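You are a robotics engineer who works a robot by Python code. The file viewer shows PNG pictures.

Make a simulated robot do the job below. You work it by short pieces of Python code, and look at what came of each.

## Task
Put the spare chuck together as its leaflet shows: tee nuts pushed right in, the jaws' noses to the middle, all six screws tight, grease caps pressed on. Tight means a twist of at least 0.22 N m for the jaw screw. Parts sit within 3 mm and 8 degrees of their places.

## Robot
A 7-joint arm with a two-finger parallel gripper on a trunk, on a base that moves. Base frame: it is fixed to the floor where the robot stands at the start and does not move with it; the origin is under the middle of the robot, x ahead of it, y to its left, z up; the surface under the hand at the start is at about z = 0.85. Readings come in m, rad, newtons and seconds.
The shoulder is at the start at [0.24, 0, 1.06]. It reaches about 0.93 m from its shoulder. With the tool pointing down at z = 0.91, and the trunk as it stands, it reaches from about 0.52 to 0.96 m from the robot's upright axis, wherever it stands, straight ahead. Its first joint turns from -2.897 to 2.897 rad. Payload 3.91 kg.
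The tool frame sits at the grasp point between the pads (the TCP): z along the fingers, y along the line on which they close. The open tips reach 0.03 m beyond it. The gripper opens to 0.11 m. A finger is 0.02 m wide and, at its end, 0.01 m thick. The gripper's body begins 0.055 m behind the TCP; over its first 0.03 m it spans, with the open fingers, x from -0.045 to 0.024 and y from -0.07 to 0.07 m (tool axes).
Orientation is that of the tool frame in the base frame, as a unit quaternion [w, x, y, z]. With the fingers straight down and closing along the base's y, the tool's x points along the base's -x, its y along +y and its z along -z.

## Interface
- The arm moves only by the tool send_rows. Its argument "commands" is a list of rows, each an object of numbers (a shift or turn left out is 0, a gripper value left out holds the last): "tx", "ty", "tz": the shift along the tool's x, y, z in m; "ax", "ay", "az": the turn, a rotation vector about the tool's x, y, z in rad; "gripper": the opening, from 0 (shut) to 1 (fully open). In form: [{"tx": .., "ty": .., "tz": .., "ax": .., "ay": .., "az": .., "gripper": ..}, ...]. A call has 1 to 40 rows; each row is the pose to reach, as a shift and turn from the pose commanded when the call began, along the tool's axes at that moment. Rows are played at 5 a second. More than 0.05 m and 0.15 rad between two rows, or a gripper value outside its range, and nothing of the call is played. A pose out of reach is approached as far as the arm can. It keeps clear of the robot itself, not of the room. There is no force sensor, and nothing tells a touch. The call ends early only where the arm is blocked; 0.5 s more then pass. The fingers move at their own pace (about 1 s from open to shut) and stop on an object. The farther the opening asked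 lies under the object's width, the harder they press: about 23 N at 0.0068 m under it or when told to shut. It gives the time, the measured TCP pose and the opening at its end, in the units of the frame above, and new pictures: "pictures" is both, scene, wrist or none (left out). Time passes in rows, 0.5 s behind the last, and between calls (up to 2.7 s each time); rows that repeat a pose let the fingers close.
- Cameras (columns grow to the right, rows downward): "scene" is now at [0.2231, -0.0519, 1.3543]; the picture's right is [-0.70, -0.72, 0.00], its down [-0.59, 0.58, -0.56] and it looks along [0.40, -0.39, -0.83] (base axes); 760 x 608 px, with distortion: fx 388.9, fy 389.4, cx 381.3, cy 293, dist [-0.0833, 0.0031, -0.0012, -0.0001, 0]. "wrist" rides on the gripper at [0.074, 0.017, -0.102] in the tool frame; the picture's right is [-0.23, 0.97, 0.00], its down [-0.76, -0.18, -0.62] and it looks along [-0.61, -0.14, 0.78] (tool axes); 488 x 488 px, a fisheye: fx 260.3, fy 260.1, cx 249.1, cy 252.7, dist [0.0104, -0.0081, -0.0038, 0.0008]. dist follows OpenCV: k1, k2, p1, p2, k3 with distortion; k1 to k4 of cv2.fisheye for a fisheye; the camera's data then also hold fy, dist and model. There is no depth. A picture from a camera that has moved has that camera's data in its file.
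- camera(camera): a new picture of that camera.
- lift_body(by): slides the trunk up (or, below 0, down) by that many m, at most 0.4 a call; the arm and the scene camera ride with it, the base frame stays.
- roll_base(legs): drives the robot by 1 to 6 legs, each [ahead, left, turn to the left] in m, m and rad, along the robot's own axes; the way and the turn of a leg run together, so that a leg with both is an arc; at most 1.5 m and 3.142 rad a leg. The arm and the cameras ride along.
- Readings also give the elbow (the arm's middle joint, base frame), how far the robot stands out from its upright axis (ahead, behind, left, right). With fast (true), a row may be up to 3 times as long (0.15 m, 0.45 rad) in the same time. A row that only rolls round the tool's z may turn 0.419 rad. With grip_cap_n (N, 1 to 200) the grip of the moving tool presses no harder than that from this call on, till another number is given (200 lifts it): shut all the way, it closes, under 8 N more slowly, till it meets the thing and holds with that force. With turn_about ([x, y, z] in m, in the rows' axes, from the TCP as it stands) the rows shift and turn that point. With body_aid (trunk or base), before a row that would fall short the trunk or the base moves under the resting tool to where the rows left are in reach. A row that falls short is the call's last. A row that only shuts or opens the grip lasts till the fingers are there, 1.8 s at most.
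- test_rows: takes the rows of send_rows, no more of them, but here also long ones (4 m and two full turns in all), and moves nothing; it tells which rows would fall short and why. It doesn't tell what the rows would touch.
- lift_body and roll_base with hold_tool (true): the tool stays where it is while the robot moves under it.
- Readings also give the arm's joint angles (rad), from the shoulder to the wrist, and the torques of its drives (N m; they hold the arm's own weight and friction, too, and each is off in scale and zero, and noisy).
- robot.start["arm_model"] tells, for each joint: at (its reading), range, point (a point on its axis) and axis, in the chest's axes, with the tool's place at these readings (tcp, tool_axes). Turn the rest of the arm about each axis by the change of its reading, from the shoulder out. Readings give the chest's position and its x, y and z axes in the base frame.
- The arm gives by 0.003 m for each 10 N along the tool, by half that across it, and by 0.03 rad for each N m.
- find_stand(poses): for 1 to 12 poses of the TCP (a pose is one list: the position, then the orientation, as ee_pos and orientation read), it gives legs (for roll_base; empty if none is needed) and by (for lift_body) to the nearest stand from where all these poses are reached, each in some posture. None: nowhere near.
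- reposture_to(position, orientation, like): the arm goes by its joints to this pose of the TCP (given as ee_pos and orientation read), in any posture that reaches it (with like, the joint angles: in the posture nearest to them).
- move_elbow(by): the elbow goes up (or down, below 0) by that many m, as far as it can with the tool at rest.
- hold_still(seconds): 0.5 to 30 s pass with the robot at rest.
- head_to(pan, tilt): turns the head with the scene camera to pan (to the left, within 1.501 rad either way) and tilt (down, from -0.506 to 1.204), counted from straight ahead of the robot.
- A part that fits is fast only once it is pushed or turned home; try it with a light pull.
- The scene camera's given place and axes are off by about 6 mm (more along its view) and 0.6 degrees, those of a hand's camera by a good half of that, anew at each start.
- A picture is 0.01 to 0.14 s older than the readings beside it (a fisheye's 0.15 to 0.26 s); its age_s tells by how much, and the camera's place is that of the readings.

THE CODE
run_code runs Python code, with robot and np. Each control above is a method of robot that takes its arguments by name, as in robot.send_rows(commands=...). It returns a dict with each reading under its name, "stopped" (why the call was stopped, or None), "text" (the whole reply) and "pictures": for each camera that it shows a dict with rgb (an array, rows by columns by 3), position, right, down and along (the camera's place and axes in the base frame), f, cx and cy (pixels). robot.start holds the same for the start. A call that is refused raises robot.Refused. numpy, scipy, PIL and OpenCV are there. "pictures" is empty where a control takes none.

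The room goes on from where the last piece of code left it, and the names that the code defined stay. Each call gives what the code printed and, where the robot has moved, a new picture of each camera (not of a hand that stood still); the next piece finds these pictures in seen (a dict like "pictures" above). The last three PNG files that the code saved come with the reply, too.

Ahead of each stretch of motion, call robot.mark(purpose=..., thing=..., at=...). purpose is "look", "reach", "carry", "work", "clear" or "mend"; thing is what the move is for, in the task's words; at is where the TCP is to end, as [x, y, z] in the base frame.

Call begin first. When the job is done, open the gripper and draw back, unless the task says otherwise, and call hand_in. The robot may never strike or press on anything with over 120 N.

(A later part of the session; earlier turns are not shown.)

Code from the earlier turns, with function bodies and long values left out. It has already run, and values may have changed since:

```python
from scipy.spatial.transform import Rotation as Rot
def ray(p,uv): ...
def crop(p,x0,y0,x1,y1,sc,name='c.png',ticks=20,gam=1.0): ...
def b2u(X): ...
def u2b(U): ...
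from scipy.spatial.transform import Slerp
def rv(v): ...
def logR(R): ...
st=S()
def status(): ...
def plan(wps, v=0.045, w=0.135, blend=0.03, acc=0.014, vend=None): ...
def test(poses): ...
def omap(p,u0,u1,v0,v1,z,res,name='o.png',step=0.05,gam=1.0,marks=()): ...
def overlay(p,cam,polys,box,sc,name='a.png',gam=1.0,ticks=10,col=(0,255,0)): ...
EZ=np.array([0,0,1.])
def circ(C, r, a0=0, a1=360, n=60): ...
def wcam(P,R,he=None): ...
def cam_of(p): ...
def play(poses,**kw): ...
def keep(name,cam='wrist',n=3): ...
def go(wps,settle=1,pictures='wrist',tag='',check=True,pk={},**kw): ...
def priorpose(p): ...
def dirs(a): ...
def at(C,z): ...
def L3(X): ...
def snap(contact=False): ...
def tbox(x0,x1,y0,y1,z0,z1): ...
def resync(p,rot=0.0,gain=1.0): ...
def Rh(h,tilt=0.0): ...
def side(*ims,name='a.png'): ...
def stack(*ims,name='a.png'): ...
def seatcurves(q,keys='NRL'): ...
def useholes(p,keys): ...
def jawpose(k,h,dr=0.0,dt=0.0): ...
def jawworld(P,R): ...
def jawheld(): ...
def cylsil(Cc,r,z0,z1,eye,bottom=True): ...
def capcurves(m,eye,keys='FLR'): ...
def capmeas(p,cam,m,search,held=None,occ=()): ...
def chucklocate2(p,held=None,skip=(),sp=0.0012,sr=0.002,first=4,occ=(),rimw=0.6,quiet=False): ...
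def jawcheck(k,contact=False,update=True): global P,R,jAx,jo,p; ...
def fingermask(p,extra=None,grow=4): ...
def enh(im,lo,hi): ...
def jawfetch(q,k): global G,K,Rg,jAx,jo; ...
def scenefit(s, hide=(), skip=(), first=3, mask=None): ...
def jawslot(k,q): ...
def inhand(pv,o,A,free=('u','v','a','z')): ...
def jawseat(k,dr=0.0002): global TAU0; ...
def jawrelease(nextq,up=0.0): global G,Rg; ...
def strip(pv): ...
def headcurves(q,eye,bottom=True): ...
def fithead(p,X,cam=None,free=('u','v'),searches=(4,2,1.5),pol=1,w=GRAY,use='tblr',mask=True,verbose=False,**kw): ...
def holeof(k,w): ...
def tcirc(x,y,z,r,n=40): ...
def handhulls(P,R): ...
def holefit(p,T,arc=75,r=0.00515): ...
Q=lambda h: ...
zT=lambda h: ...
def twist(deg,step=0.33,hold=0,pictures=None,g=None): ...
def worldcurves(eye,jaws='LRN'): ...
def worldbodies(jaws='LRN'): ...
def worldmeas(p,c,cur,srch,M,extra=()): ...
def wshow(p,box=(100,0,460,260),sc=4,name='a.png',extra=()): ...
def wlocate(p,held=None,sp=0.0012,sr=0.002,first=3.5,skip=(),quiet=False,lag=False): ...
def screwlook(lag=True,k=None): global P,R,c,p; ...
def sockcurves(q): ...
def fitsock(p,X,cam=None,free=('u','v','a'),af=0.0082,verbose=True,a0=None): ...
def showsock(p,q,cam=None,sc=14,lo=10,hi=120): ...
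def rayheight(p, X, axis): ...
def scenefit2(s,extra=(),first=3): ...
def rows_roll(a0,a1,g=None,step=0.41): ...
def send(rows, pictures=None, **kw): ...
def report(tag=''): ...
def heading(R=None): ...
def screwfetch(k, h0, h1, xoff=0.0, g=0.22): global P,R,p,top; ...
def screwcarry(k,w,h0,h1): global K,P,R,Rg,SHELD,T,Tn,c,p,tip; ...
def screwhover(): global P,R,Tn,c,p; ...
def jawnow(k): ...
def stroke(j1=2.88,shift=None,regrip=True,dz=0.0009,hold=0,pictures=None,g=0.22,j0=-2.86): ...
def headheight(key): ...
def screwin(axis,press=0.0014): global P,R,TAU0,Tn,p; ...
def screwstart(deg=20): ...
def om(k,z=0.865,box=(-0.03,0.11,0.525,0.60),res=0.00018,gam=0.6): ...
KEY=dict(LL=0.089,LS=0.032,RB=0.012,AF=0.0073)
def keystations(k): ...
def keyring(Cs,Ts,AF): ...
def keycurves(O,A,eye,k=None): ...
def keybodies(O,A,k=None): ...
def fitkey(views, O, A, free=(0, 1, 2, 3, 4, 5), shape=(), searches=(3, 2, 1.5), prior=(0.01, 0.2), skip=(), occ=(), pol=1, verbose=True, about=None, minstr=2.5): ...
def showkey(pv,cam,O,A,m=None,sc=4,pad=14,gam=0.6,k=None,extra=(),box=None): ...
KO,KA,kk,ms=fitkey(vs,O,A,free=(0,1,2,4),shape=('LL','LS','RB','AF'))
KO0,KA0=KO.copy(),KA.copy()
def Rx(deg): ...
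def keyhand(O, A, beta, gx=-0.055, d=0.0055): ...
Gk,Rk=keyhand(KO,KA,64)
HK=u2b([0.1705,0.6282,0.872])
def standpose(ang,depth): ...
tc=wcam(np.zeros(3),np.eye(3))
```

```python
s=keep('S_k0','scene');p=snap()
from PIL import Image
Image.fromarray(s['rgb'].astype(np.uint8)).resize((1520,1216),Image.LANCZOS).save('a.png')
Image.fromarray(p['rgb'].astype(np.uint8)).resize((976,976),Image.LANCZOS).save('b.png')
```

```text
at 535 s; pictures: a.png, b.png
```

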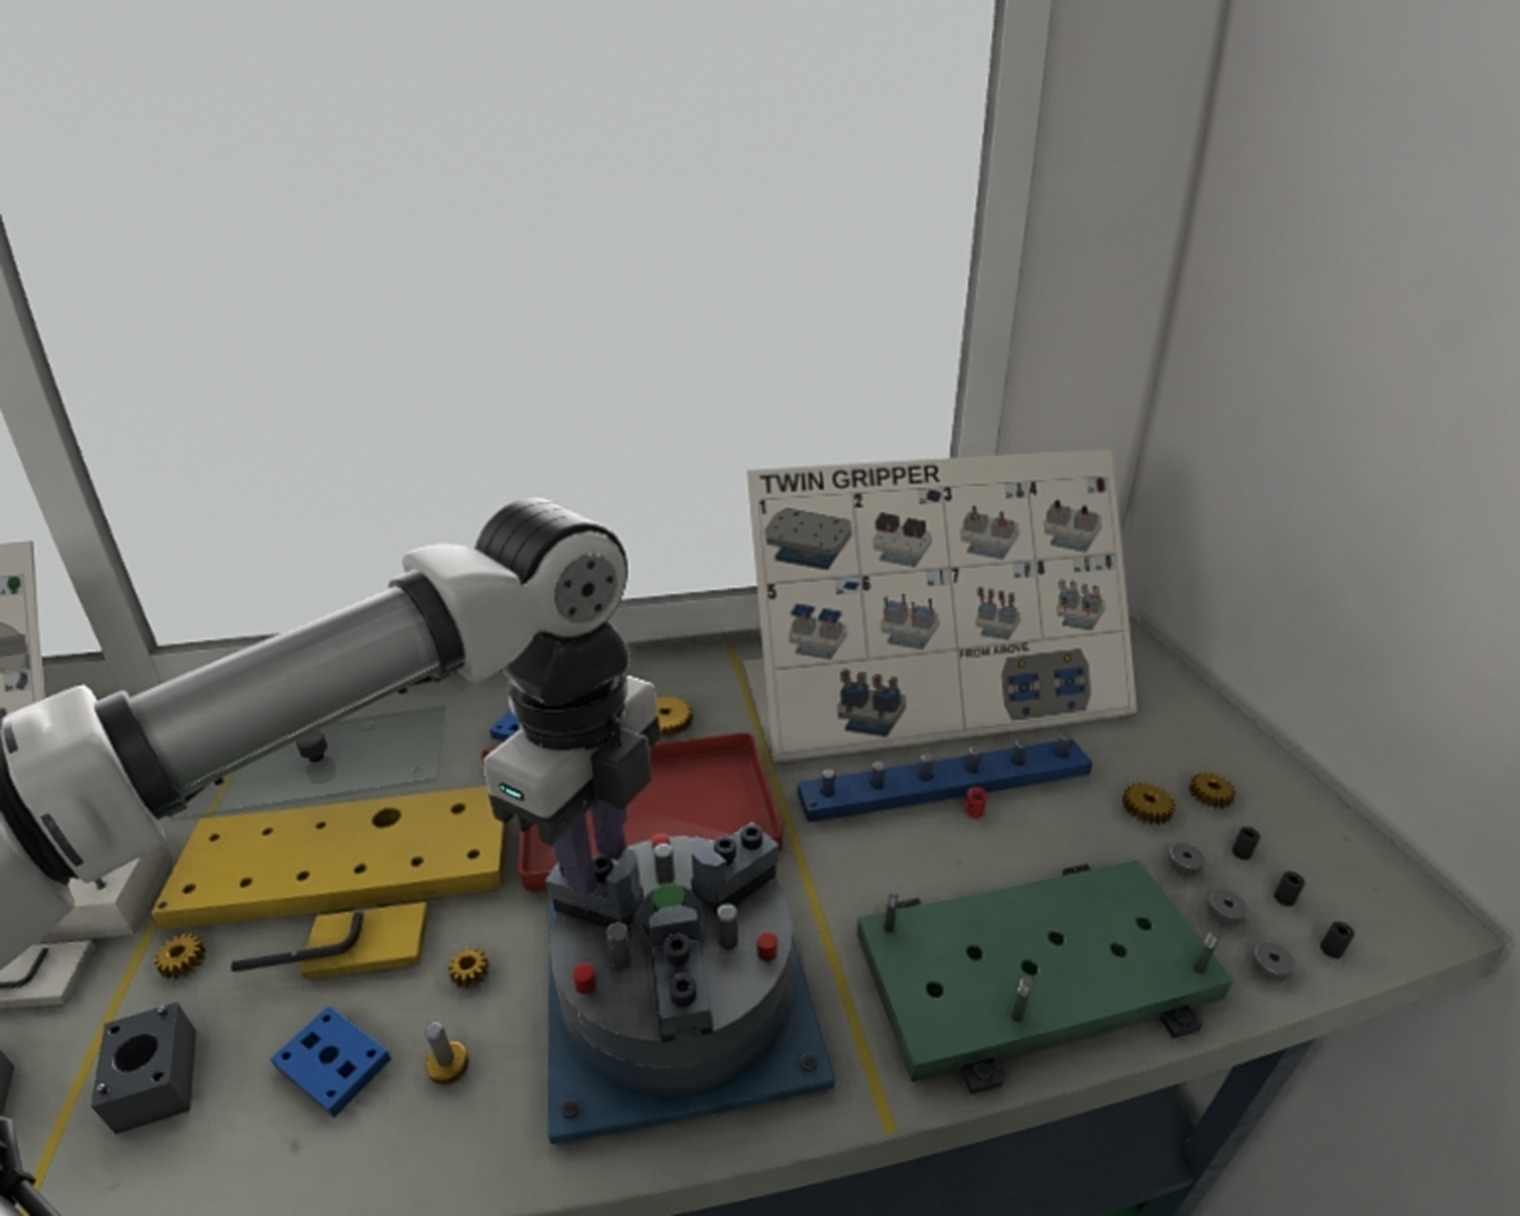

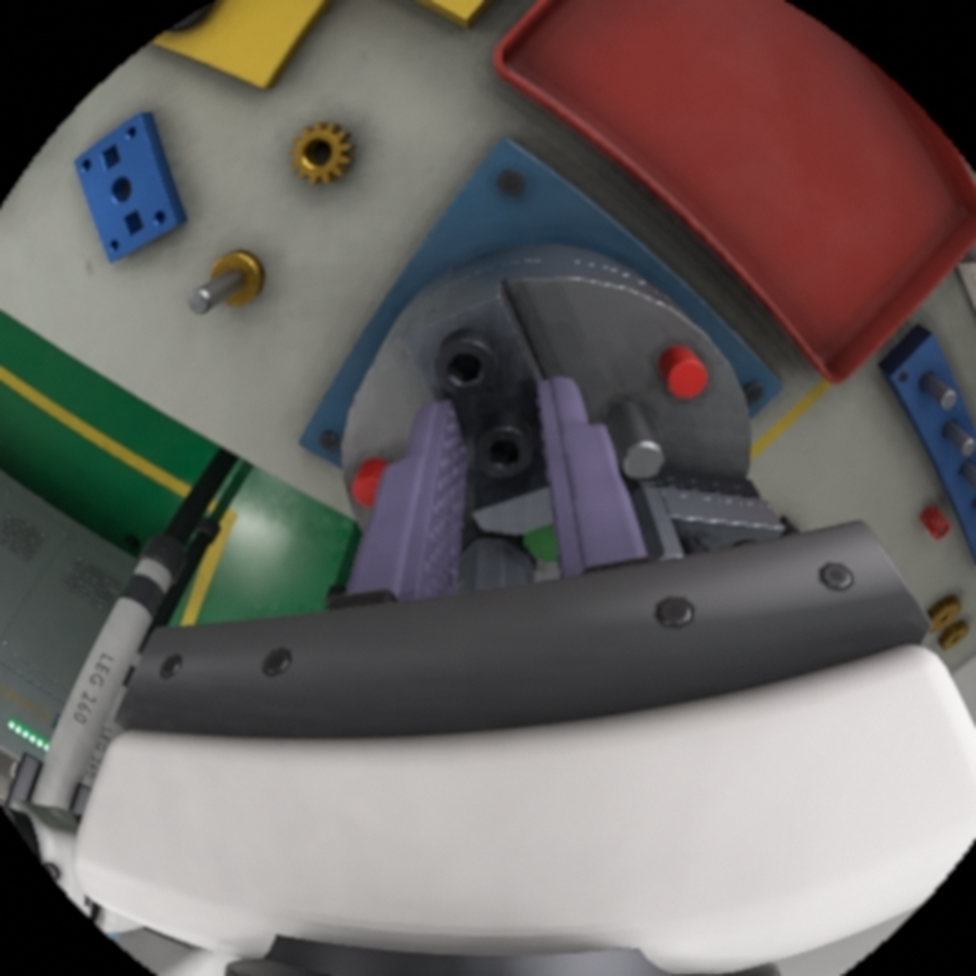

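```python
c=scenefit2(s,handhulls(st.mp,st.mR))
KO,KA,_,ms=fitkey([(s,c,None)],KO0,KA0,free=(0,2,4))
print(b2u(KO),np.degrees(np.arctan2(*b2u(KA[:,0])[1::-1])))
a=showkey(s,c,KO,KA,ms[0],sc=8,pad=30)
b=omap(c|{'rgb':s['rgb']},-0.1,0.26,0.48,0.72,0.872,0.0004,None,0.05,0.8,marks=[(*b2u(HK)[:2],0.00485)])
stack(a,b)
```

```text
scene fit n 392 med 0.25 [ 1.3  1.4 -2.5 -4.4 -0.5 -2.5]
  key fit [ 0.96 -0.76 11.94] n 105 med 0.10
[0.0835 0.5519 0.8651] 3.183209643680256
at 535 s; pictures: a.png
```

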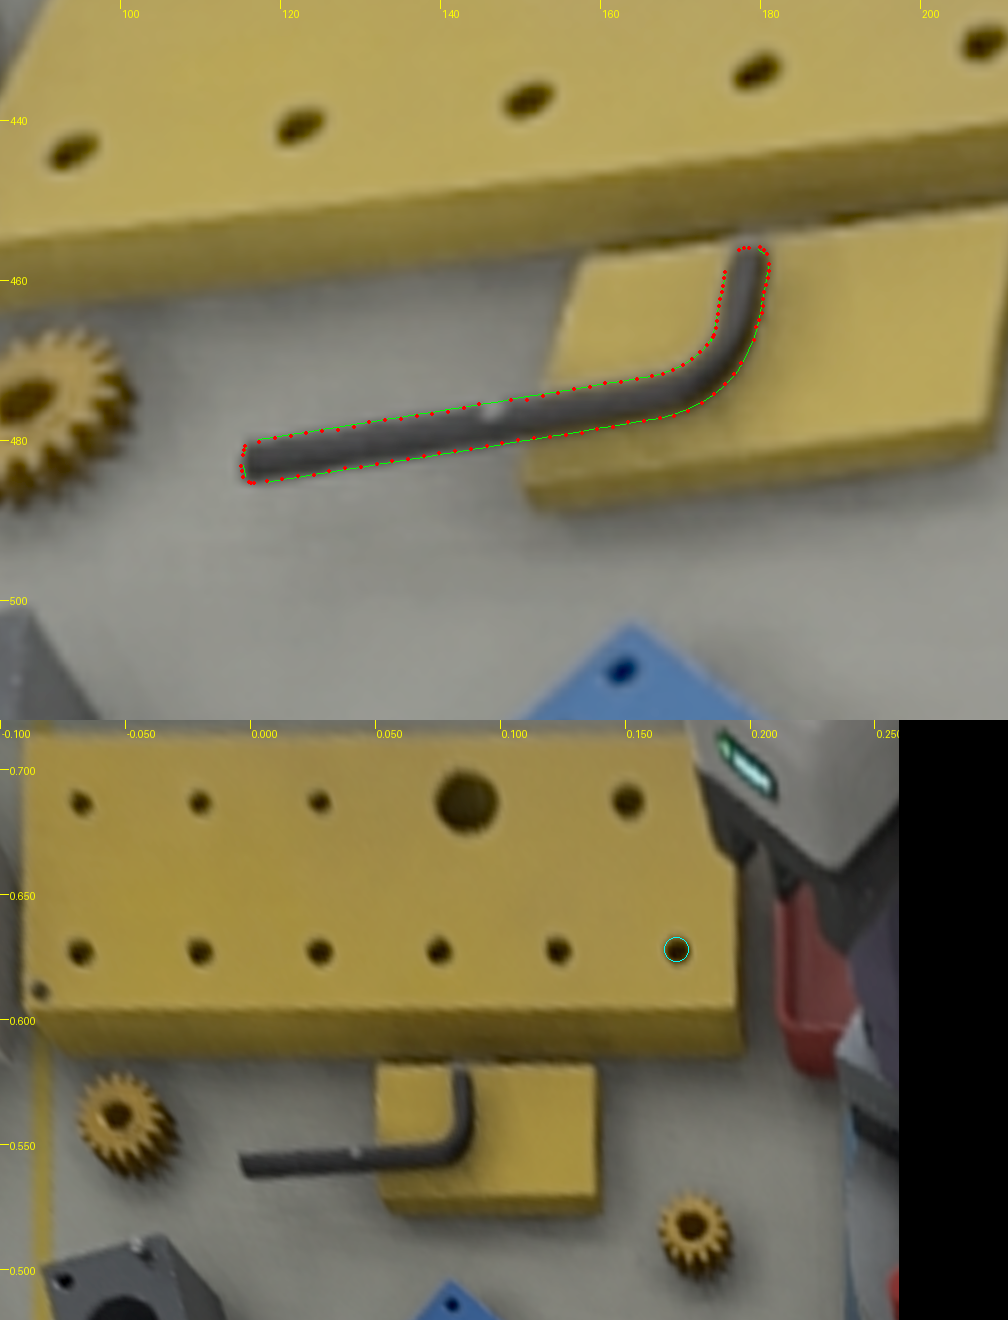

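```python
Gk,Rk=keyhand(KO,KA,64)
print(b2u(Gk),heading(Rk))
robot.mark(purpose='reach',thing='hex key',at=L3(Gk))
wps=[(at(st.p,1.04),None,0.21),(at(Gk+u2b([0.03,-0.03,0]),1.01),Rh(215,0),0.16),(Gk-0.03*Rk[:,2],Rk,0.15)]
pp=plan(wps);print(len(pp),test(pp))
for x in pp: print(b2u(x[0]),round(heading(x[1])),round(x[2],3))
```

```text
[0.0292 0.5382 0.8871] -176.81679035631976
23 every row is in reach
[0.2832 0.5072 1.0046] -40 0.21
[0.2823 0.5072 1.0285] -40 0.21
[0.2721 0.5073 1.0385] -45 0.208
[0.2562 0.5073 1.0364] -53 0.204
[0.2402 0.5074 1.0342] -60 0.2
[0.2243 0.5075 1.0321] -68 0.197
[0.2083 0.5075 1.03  ] -75 0.193
[0.1924 0.5076 1.0278] -83 0.19
[0.1764 0.5077 1.0257] -90 0.186
[0.1605 0.5077 1.0236] -98 0.183
[0.1445 0.5078 1.0214] -105 0.179
[0.1286 0.5079 1.0193] -112 0.175
[0.1126 0.5079 1.0172] -120 0.172
[0.0967 0.508  1.015 ] -127 0.168
[0.0807 0.5081 1.0129] -135 0.165
[0.0652 0.5083 1.0101] -142 0.161
[0.0557 0.5102 0.9985] -149 0.159
[0.0504 0.5133 0.981 ] -155 0.157
[0.045  0.5163 0.9635] -160 0.155
[0.0396 0.5194 0.9459] -166 0.153
[0.0348 0.5222 0.9301] -172 0.152
[0.0316 0.5241 0.9194] -175 0.151
[0.0299 0.525  0.9141] -177 0.15
at 535 s; pictures: scene, wrist
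```

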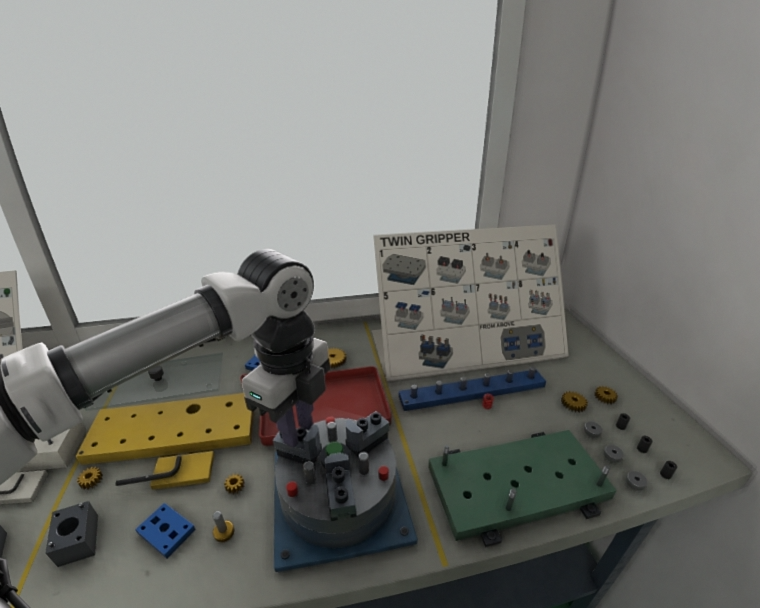

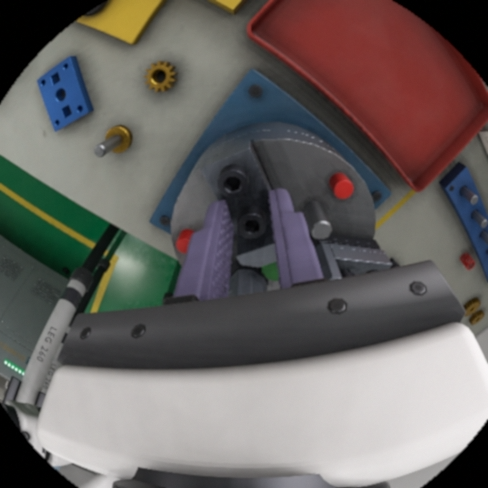

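```python
r=go(wps,settle=2,pictures='both');status()
p=snap();c=cam_of(p);M=fingermask(p)
O1,A1,_,ms=fitkey([(p,c,M)],KO,KA,free=(0,2,4),searches=(5,3,2,1.5))
print(b2u(O1),np.degrees(np.arctan2(*b2u(A1[:,0])[1::-1])))
showkey(p,c,O1,A1,ms[0],sc=5,pad=40).save('a.png')
```

```text
t 540.4 stopped None | uvz [0.0295 0.526  0.9152] err mm [ 1.  -0.3  1.1] rot mrad [0.7 1.7 1.4] w 0.017 
 q [-1.691  1.515  1.429  2.063  1.742  1.309  1.134] base [-0.3044, -0.1306, -0.729] chest z 1.0616 elbow [-0.0602  0.0915  1.0436]
  key fit [-1.49 -1.07 -8.89] n 86 med 0.11
[0.0821 0.5508 0.8651] 3.6928240081909616
at 540 s; pictures: scene, wrist, a.png
```

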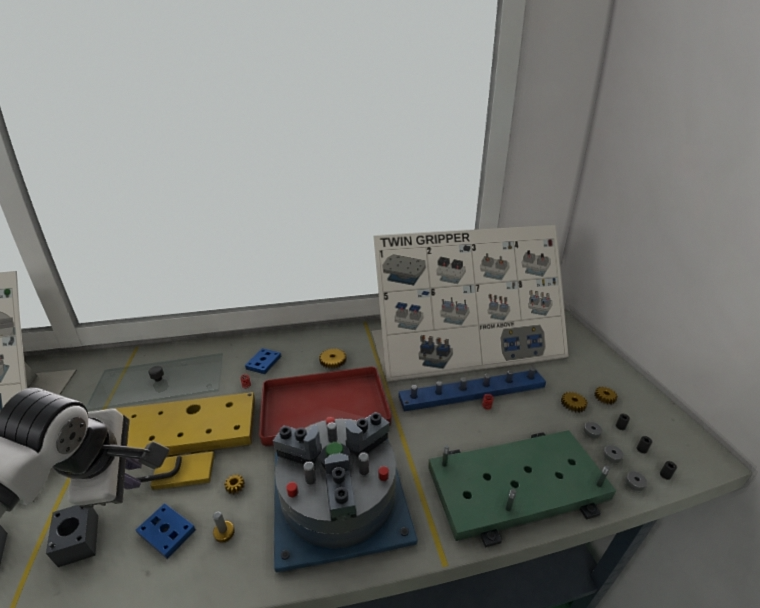

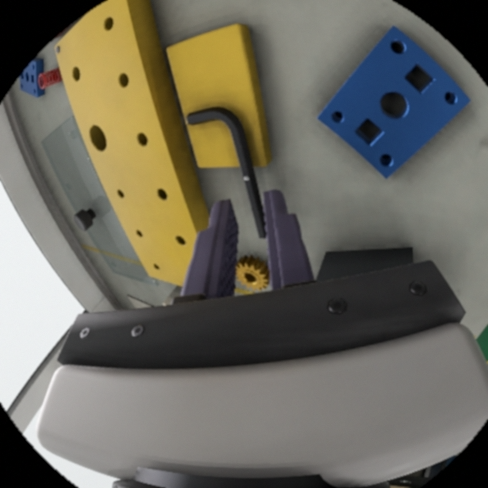

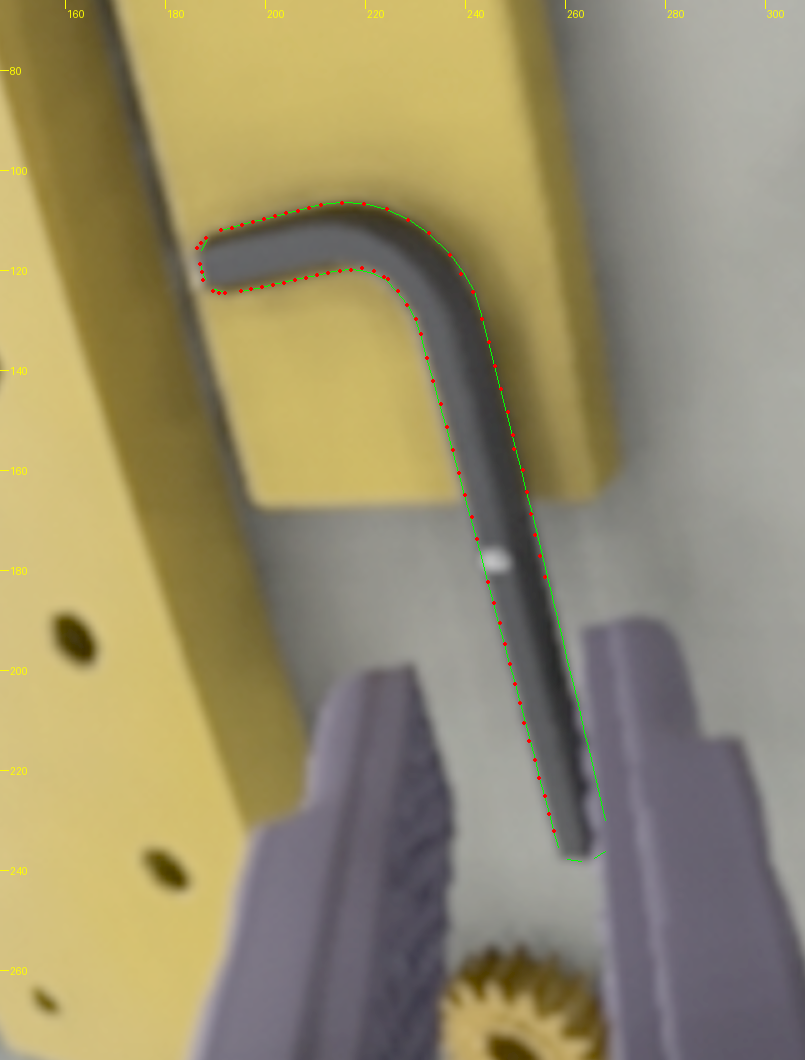

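```python
KO1,KA1=O1.copy(),A1.copy()
print(resync(p,rot=1.0))
Gk,Rk=keyhand(KO1,KA1,64,d=0.0045)
print(b2u(Gk),b2u(st.p))
robot.mark(purpose='reach',thing='hex key',at=L3(Gk))
TAU0=np.array(st.last['joint torques'])
r=go([(Gk-0.015*Rk[:,2],Rk,0.13,0.012),(Gk,Rk,0.125,0.008)],settle=2,acc=0.006);status();report()
p2=snap();c2=cam_of(p2);M2=fingermask(p2)
O2,A2,_,ms=fitkey([(p2,c2,M2)],KO1,KA1,free=(0,2,4),searches=(4,2,1.5))
P,R=priorpose(p2);print('grip point in tool',np.round(R.T@(O2-0.055*A2[:,0]-P)*1e3,2))
O3,A3,_,ms3=fitkey([(p,c,M),(p2,c2,M2)],KO1,KA1,free=(0,1,2,4),searches=(4,2,1.5));print(b2u(O3),'grip point in tool',np.round(R.T@(O3-0.055*A3[:,0]-P)*1e3,2))
showkey(p2,c2,O2,A2,ms[0],sc=4,pad=40).save('a.png')
```

```text
[ 0.0004 -0.0002  0.0009]
[0.0279 0.5361 0.888 ] [0.0298 0.5255 0.9149]
t 541.7 stopped None | uvz [0.0284 0.5358 0.8882] err mm [-0.5 -0.2  0.2] rot mrad [-4.7 -3.7  0.6] w 0.0142 
 q [-1.676  1.484  1.482  2.044  1.801  1.271  1.124] base [-0.3044, -0.1305, -0.729] chest z 1.0616 elbow [-0.0606  0.0956  1.033 ]
 t 541.7 j7 1.124 tau7 0.07 z 0.8882 (err 0.2) rot err [ 5.8  1.  -1.1] F [-0.4 -0.3 -0.5] w 0.0142
  key fit [ 0.33 -0.22  3.44] n 79 med 0.20
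grip point in tool [-0.02  0.08 25.93]
  key fit [-0.02  1.49  0.84  2.73] n 167 med 0.23
[0.082  0.5516 0.8636] grip point in tool [-0.37 -0.18 27.71]
at 542 s; pictures: scene, wrist, a.png
```

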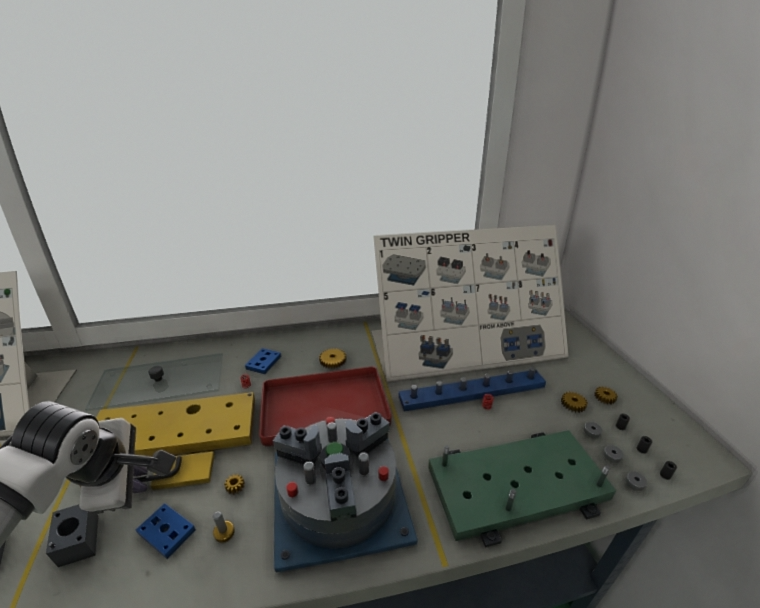

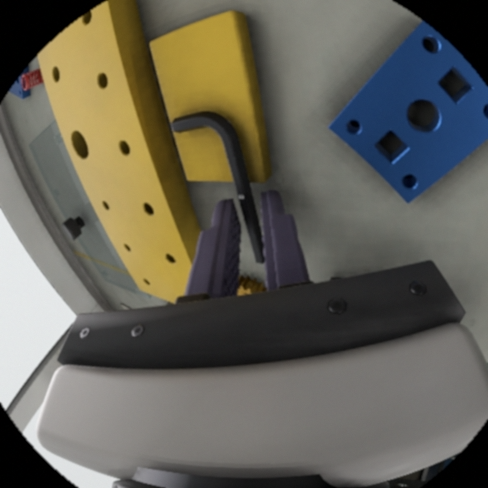

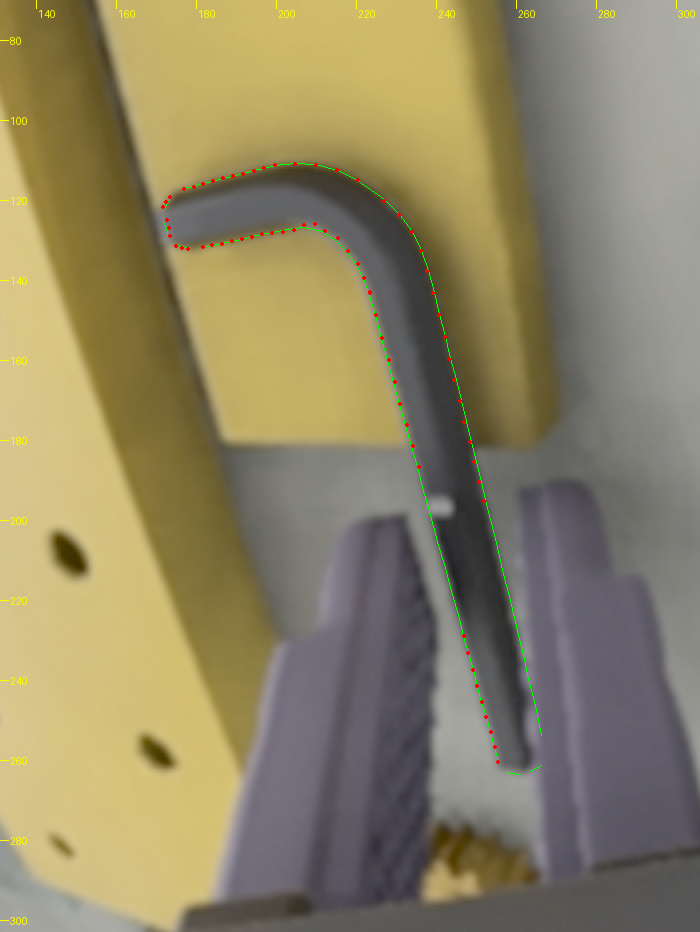

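```python
G2=st.p+0.0013*st.R[:,2]
r=play([(G2,st.R,None),(G2,st.R,None),(G2,st.R,0.0),(G2,st.R,0.0),(G2,st.R,0.0)]);status();report()
p3=snap(True);c3=cam_of(p3);M3=fingermask(p3);P,R=priorpose(p3)
O4,A4,_,ms=fitkey([(p3,c3,M3)],O2,A2,free=(0,1,2,3,4,5),searches=(4,2,1.5),prior=(0.001,0.001,0.001,0.06,0.02,0.02))
print('grip point in tool',np.round(R.T@(O4-0.055*A4[:,0]-P)*1e3,2),'rot',np.degrees(logR(R.T@A4)))
showkey(p3,c3,O4,A4,ms[0],sc=4,pad=40).save('a.png')
```

```text
t 543.3 stopped None | uvz [0.029  0.5358 0.8875] err mm [-1.4 -0.2  0.7] rot mrad [-4.7 -3.7  0.6] w 0.0071 
 q [-1.674  1.482  1.485  2.042  1.805  1.269  1.122] base [-0.3044, -0.1305, -0.729] chest z 1.0616 elbow [-0.0604  0.1003  1.0313]
 t 543.3 j7 1.122 tau7 0.08 z 0.8875 (err 0.7) rot err [ 5.8  1.  -1.1] F [-0.3 -0.3 -0.2] w 0.0071
  key fit [-0.55  0.22  0.11 32.12  0.15  2.04] n 66 med 0.14
grip point in tool [-0.85  0.07 25.44] rot [65.5245  0.122   0.3645]
at 543 s; pictures: scene, wrist, a.png
```

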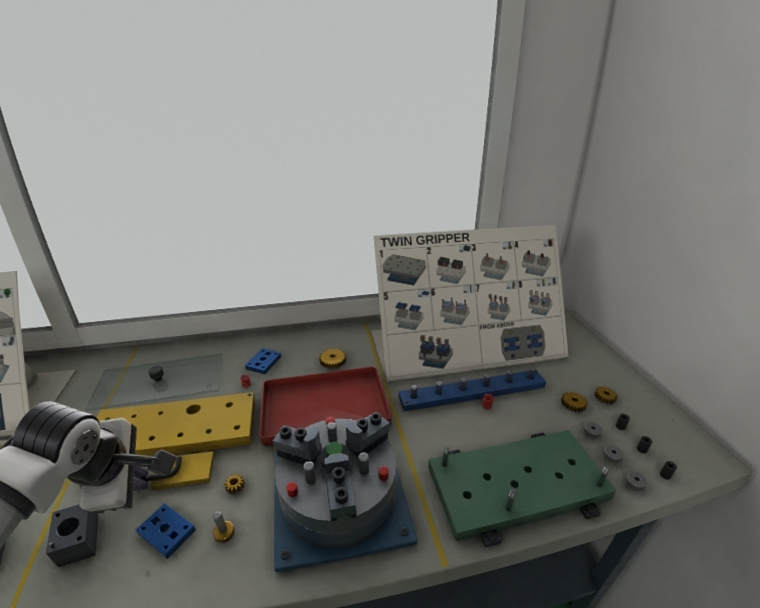

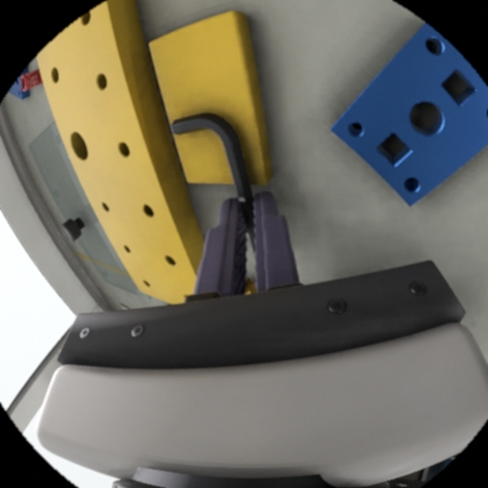

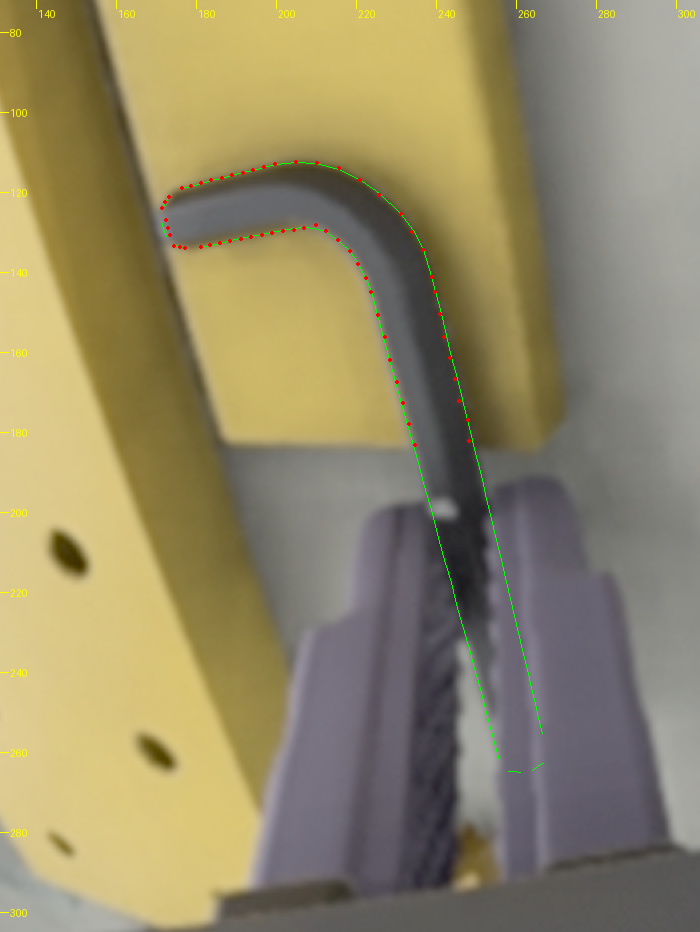

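```python
KPICK=dict(p=st.p.copy(),R=st.R.copy(),P=P.copy(),Rm=R.copy(),O=O2.copy(),A=A2.copy(),pic=p3)
Os,As=standpose(90,-0.010);Gs,Rs=keyhand(Os,As,61,gx=-0.0545,d=0.0045)
print(b2u(Gs),b2u(Rs[:,2]),b2u(Rs[:,0]),np.degrees(np.linalg.norm(logR(st.R.T@Rs))))
sl=Slerp([0,1],Rot.from_matrix([st.R,Rs]))
wps=[(st.p+[0,0,0.035],st.R,None,0.03),(at(0.35*st.p+0.65*Gs,0.965),sl(0.65).as_matrix(),None),(Gs+[0,0,0.02],sl(0.97).as_matrix(),None),(Gs,Rs,None,0.012)]
pp=plan(wps,acc=0.01);print(len(pp),test(pp))
Ok,Ak=R.T@(O4-P),R.T@A4
pts={'body':tbox(-0.045,0.024,-0.07,0.07,-0.085,-0.055),'body2':tbox(-0.05,0.05,-0.105,0.105,-0.15,-0.085),'cam':tbox(0.05,0.1,-0.01,0.045,-0.13,-0.085),'fing':tbox(-0.01,0.01,-0.015,0.015,0,0.03),'key':np.vstack(keybodies(Ok,Ak))}
for x in pp:
    o=''
    for n,X in pts.items():
        W=b2u((x[0]+X@x[1].T).T).T if False else np.array([b2u(w) for w in x[0]+X@x[1].T]);o+=' %s %s'%(n,np.round(W[W[:,2].argmin()],3))
    print(np.round(b2u(x[0]),3),o)
```

```text
[0.1482 0.5737 0.9249] [ 0.8746 -0.     -0.4848] [0. 1. 0.] 116.10024120384983
21 every row is in reach
[0.028 0.537 0.896]  body [-0.011  0.447  0.915] body2 [-0.014  0.402  0.927] cam [0.083 0.462 0.953] fing [0.018 0.536 0.863] key [0.068 0.548 0.87 ]
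[0.028 0.537 0.914]  body [-0.011  0.447  0.932] body2 [-0.013  0.402  0.944] cam [0.083 0.462 0.97 ] fing [0.018 0.536 0.88 ] key [0.069 0.549 0.887]
[0.032 0.538 0.924]  body [-0.005  0.447  0.944] body2 [-0.006  0.403  0.958] cam [0.087 0.468 0.985] fing [0.023 0.535 0.89 ] key [-0.002  0.547  0.896]
[0.038 0.54  0.928]  body [0.006 0.449 0.951] body2 [0.007 0.405 0.967] cam [0.094 0.477 0.997] fing [0.032 0.535 0.893] key [0.006 0.545 0.898]
[0.046 0.542 0.932]  body [0.019 0.45  0.96 ] body2 [0.022 0.408 0.979] cam [0.1   0.489 1.009] fing [0.043 0.534 0.898] key [0.016 0.542 0.899]
[0.054 0.545 0.936]  body [0.031 0.453 0.969] body2 [0.036 0.413 0.991] cam [0.105 0.501 1.021] fing [0.054 0.534 0.903] key [0.027 0.54  0.901]
[0.061 0.547 0.94 ]  body [0.043 0.457 0.978] body2 [0.049 0.418 1.004] cam [0.109 0.514 1.032] fing [0.065 0.534 0.908] key [0.038 0.538 0.904]
[0.069 0.549 0.945]  body [-0.018  0.58   0.983] body2 [-0.047  0.605  1.009] cam [0.083 0.574 1.04 ] fing [0.061 0.561 0.912] key [0.049 0.536 0.908]
[0.077 0.552 0.949]  body [-0.015  0.578  0.978] body2 [-0.048  0.602  1.   ] cam [0.082 0.584 1.043] fing [0.07  0.56  0.915] key [0.061 0.534 0.912]
[0.085 0.554 0.953]  body [-0.011  0.575  0.973] body2 [-0.047  0.598  0.991] cam [0.08  0.593 1.044] fing [0.08  0.559 0.919] key [0.073 0.533 0.916]
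[0.092 0.556 0.957]  body [-0.006  0.572  0.969] body2 [-0.045  0.592  0.982] cam [0.077 0.601 1.045] fing [0.09  0.559 0.923] key [0.085 0.532 0.921]
[0.1   0.559 0.962]  body [0.001 0.567 0.964] body2 [-0.041  0.585  0.973] cam [0.075 0.608 1.044] fing [0.101 0.559 0.927] key [0.097 0.532 0.927]
[0.108 0.561 0.963]  body [0.008 0.562 0.958] body2 [-0.035  0.577  0.962] cam [0.073 0.614 1.04 ] fing [0.111 0.559 0.929] key [0.11  0.532 0.931]
[0.116 0.564 0.96 ]  body [0.018 0.556 0.948] body2 [-0.027  0.568  0.947] cam [0.072 0.618 1.03 ] fing [0.123 0.559 0.926] key [0.145 0.619 0.927]
[0.125 0.566 0.956]  body [0.028 0.55  0.937] body2 [-0.017  0.559  0.932] cam [0.071 0.622 1.018] fing [0.134 0.56  0.923] key [0.152 0.622 0.922]
[0.133 0.569 0.952]  body [0.04  0.544 0.927] body2 [-0.006  0.549  0.919] cam [0.071 0.624 1.006] fing [0.145 0.561 0.92 ] key [0.159 0.624 0.916]
[0.14  0.571 0.949]  body [0.05  0.539 0.92 ] body2 [0.005 0.54  0.909] cam [0.071 0.625 0.995] fing [0.155 0.562 0.918] key [0.165 0.625 0.911]
[0.145 0.573 0.946]  body [0.058 0.535 0.915] body2 [0.014 0.534 0.902] cam [0.071 0.625 0.987] fing [0.161 0.563 0.917] key [0.169 0.626 0.907]
[0.148 0.574 0.943]  body [0.063 0.533 0.91 ] body2 [0.019 0.53  0.895] cam [0.072 0.625 0.98 ] fing [0.165 0.564 0.914] key [0.171 0.627 0.903]
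[0.148 0.574 0.934]  body [0.065 0.531 0.9  ] body2 [0.021 0.526 0.885] cam [0.07  0.624 0.968] fing [0.167 0.564 0.906] key [0.172 0.626 0.893]
[0.148 0.574 0.925]  body [0.066 0.529 0.89 ] body2 [0.023 0.524 0.874] cam [0.069 0.624 0.957] fing [0.167 0.564 0.897] key [0.172 0.626 0.884]
at 543 s; pictures: scene, wrist
```

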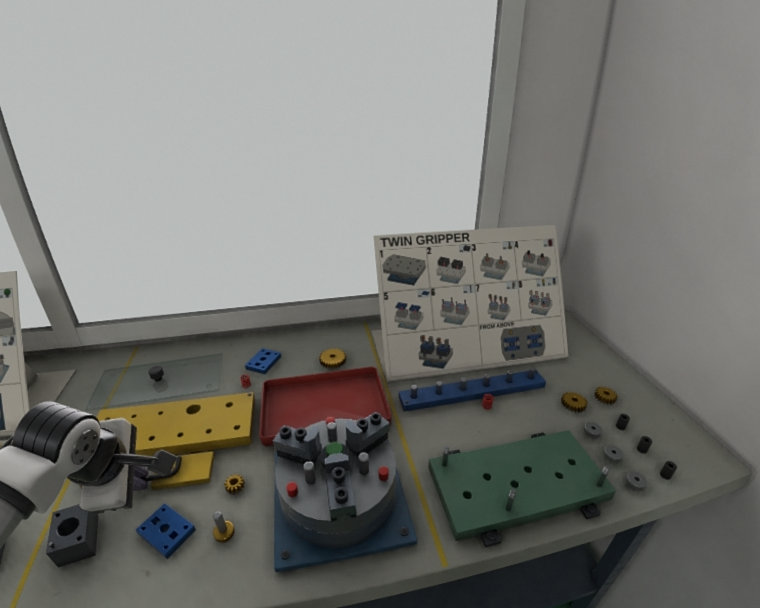

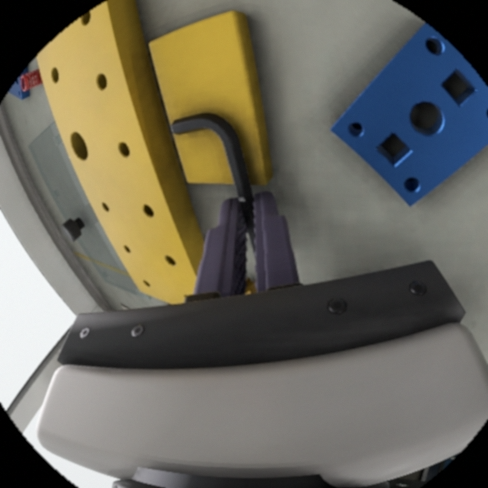

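```python
s=keep('S_k1','scene');cs=scenefit2(s,handhulls(st.mp,st.mR))
def boxedges(x0,x1,y0,y1,z0,z1,P,R):
    L=[]
    for z in(z0,z1): L.append(P+np.array([[x0,y0,z],[x1,y0,z],[x1,y1,z],[x0,y1,z],[x0,y0,z]])@R.T)
    for x in(x0,x1):
        for y in(y0,y1): L.append(P+np.array([[x,y,z0],[x,y,z1]])@R.T)
    return L
a=overlay(s,cs,boxedges(-0.045,0.024,-0.056,0.056,-0.125,-0.055,P,R),(0,370,220,560),6,None,0.7,20)
b=crop(s,0,370,220,560,6,None,20,0.7)
side(a,b)
```

```text
scene fit n 424 med 0.27 [ 1.   1.4 -2.5 -4.7 -0.6 -1.8]
at 543 s; pictures: none, as the robot has not moved
```

View a.png

```text
The path a.png is not an absolute path, it should start with `/`. Maybe you meant /a.png?
```

```python
side(a,b,name=None).resize((1980,855)).save('d.png')
```

```text
at 543 s; pictures: d.png
```

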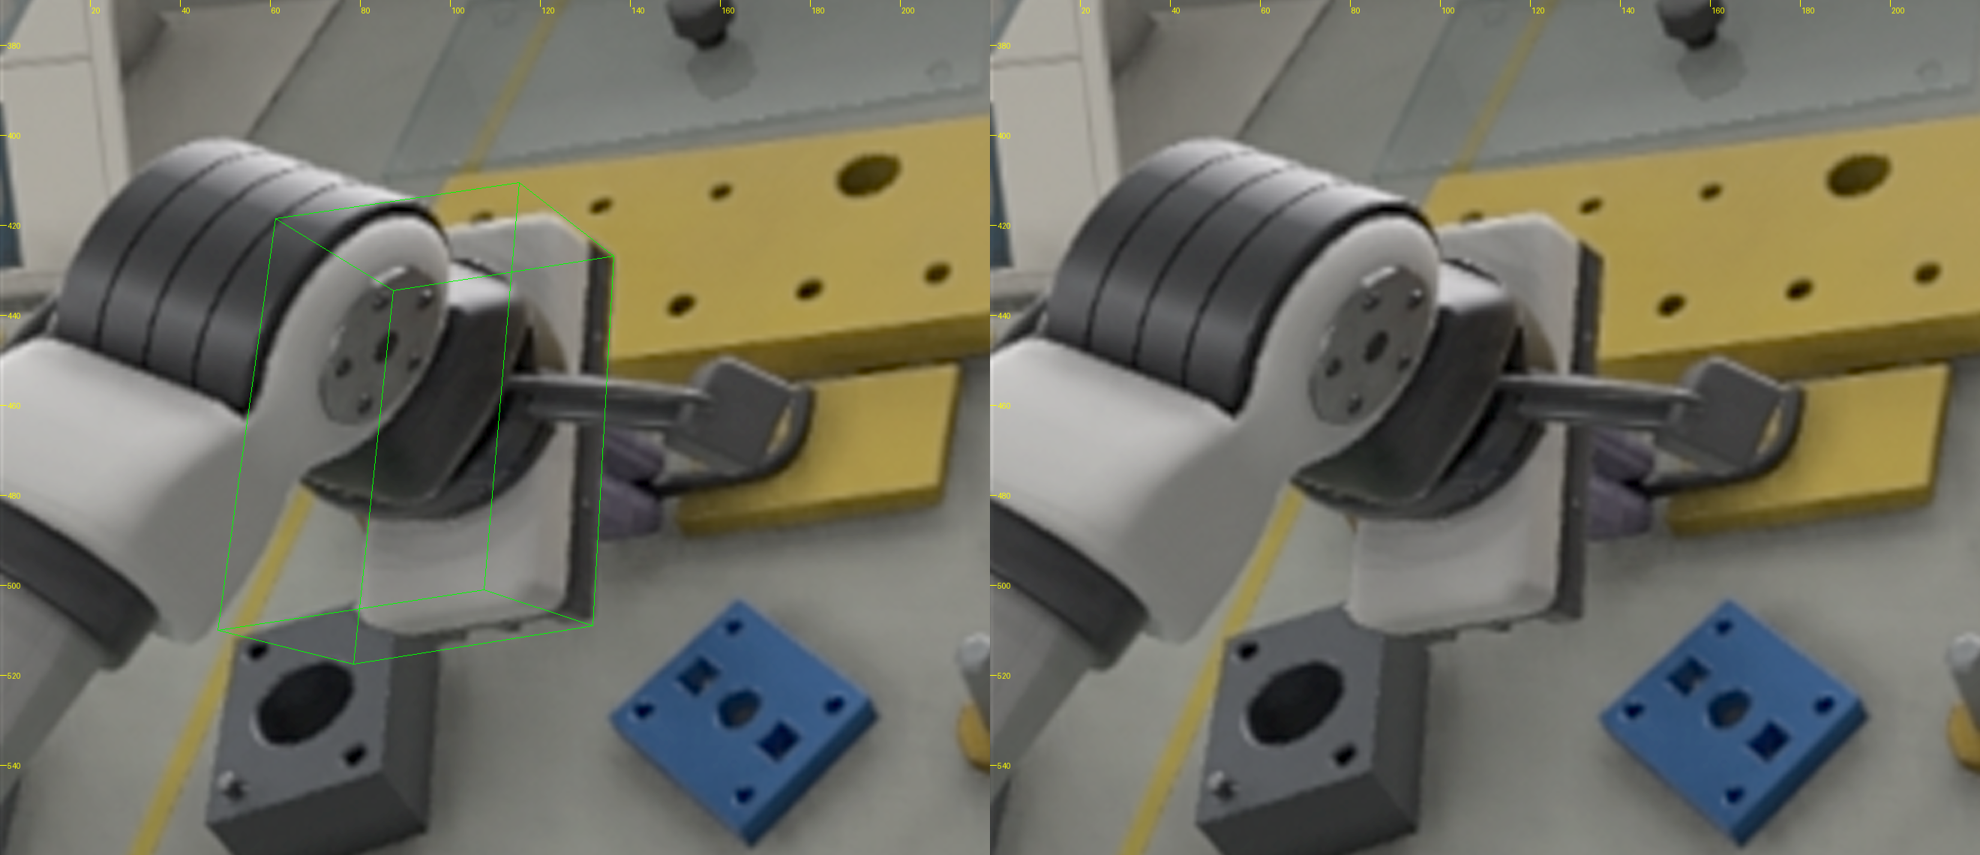

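```python
robot.mark(purpose='carry',thing='hex key (stand it in a rack hole to take it upright)',at=L3(Gs-[0,0,0.028]))
r=go(wps,settle=2,acc=0.01,pictures='both');status()
TAU0=np.array(st.last['joint torques'])
p=snap();c=cam_of(p);M=fingermask(p);P,R=priorpose(p)
Ok0,Ak0=Ok.copy(),Ak.copy()
O5,A5,_,ms=fitkey([(p,c,M)],P+R@Ok0,R@Ak0,searches=(4,2,1.5),prior=(0.001,0.0003,0.0003,0.1,0.02,0.02),about=(-0.055,0,0))
print('grip point in tool',np.round(R.T@(O5-0.055*A5[:,0]-P)*1e3,2),'rot',np.degrees(logR(R.T@A5)))
showkey(p,c,O5,A5,ms[0],sc=5,pad=40,extra=[circ(HK,0.00485)]).save('a.png')
```

```text
t 548.0 stopped None | uvz [0.1501 0.5732 0.9243] err mm [-1.7 -1.1 -0.6] rot mrad [-3.8  1.7  1.2] w 0.0071 
 q [-1.349  1.374  1.449  1.485  0.719  1.518 -0.143] base [-0.3044, -0.1305, -0.729] chest z 1.0616 elbow [-0.0365  0.208   0.993 ]
  key fit [  0.17  -0.02   0.1  -28.32  -5.32  -0.8 ] n 56 med 0.13
grip point in tool [-0.68 -0.03 25.46] rot [63.9028 -0.1272  0.1506]
at 548 s; pictures: scene, wrist, a.png
```

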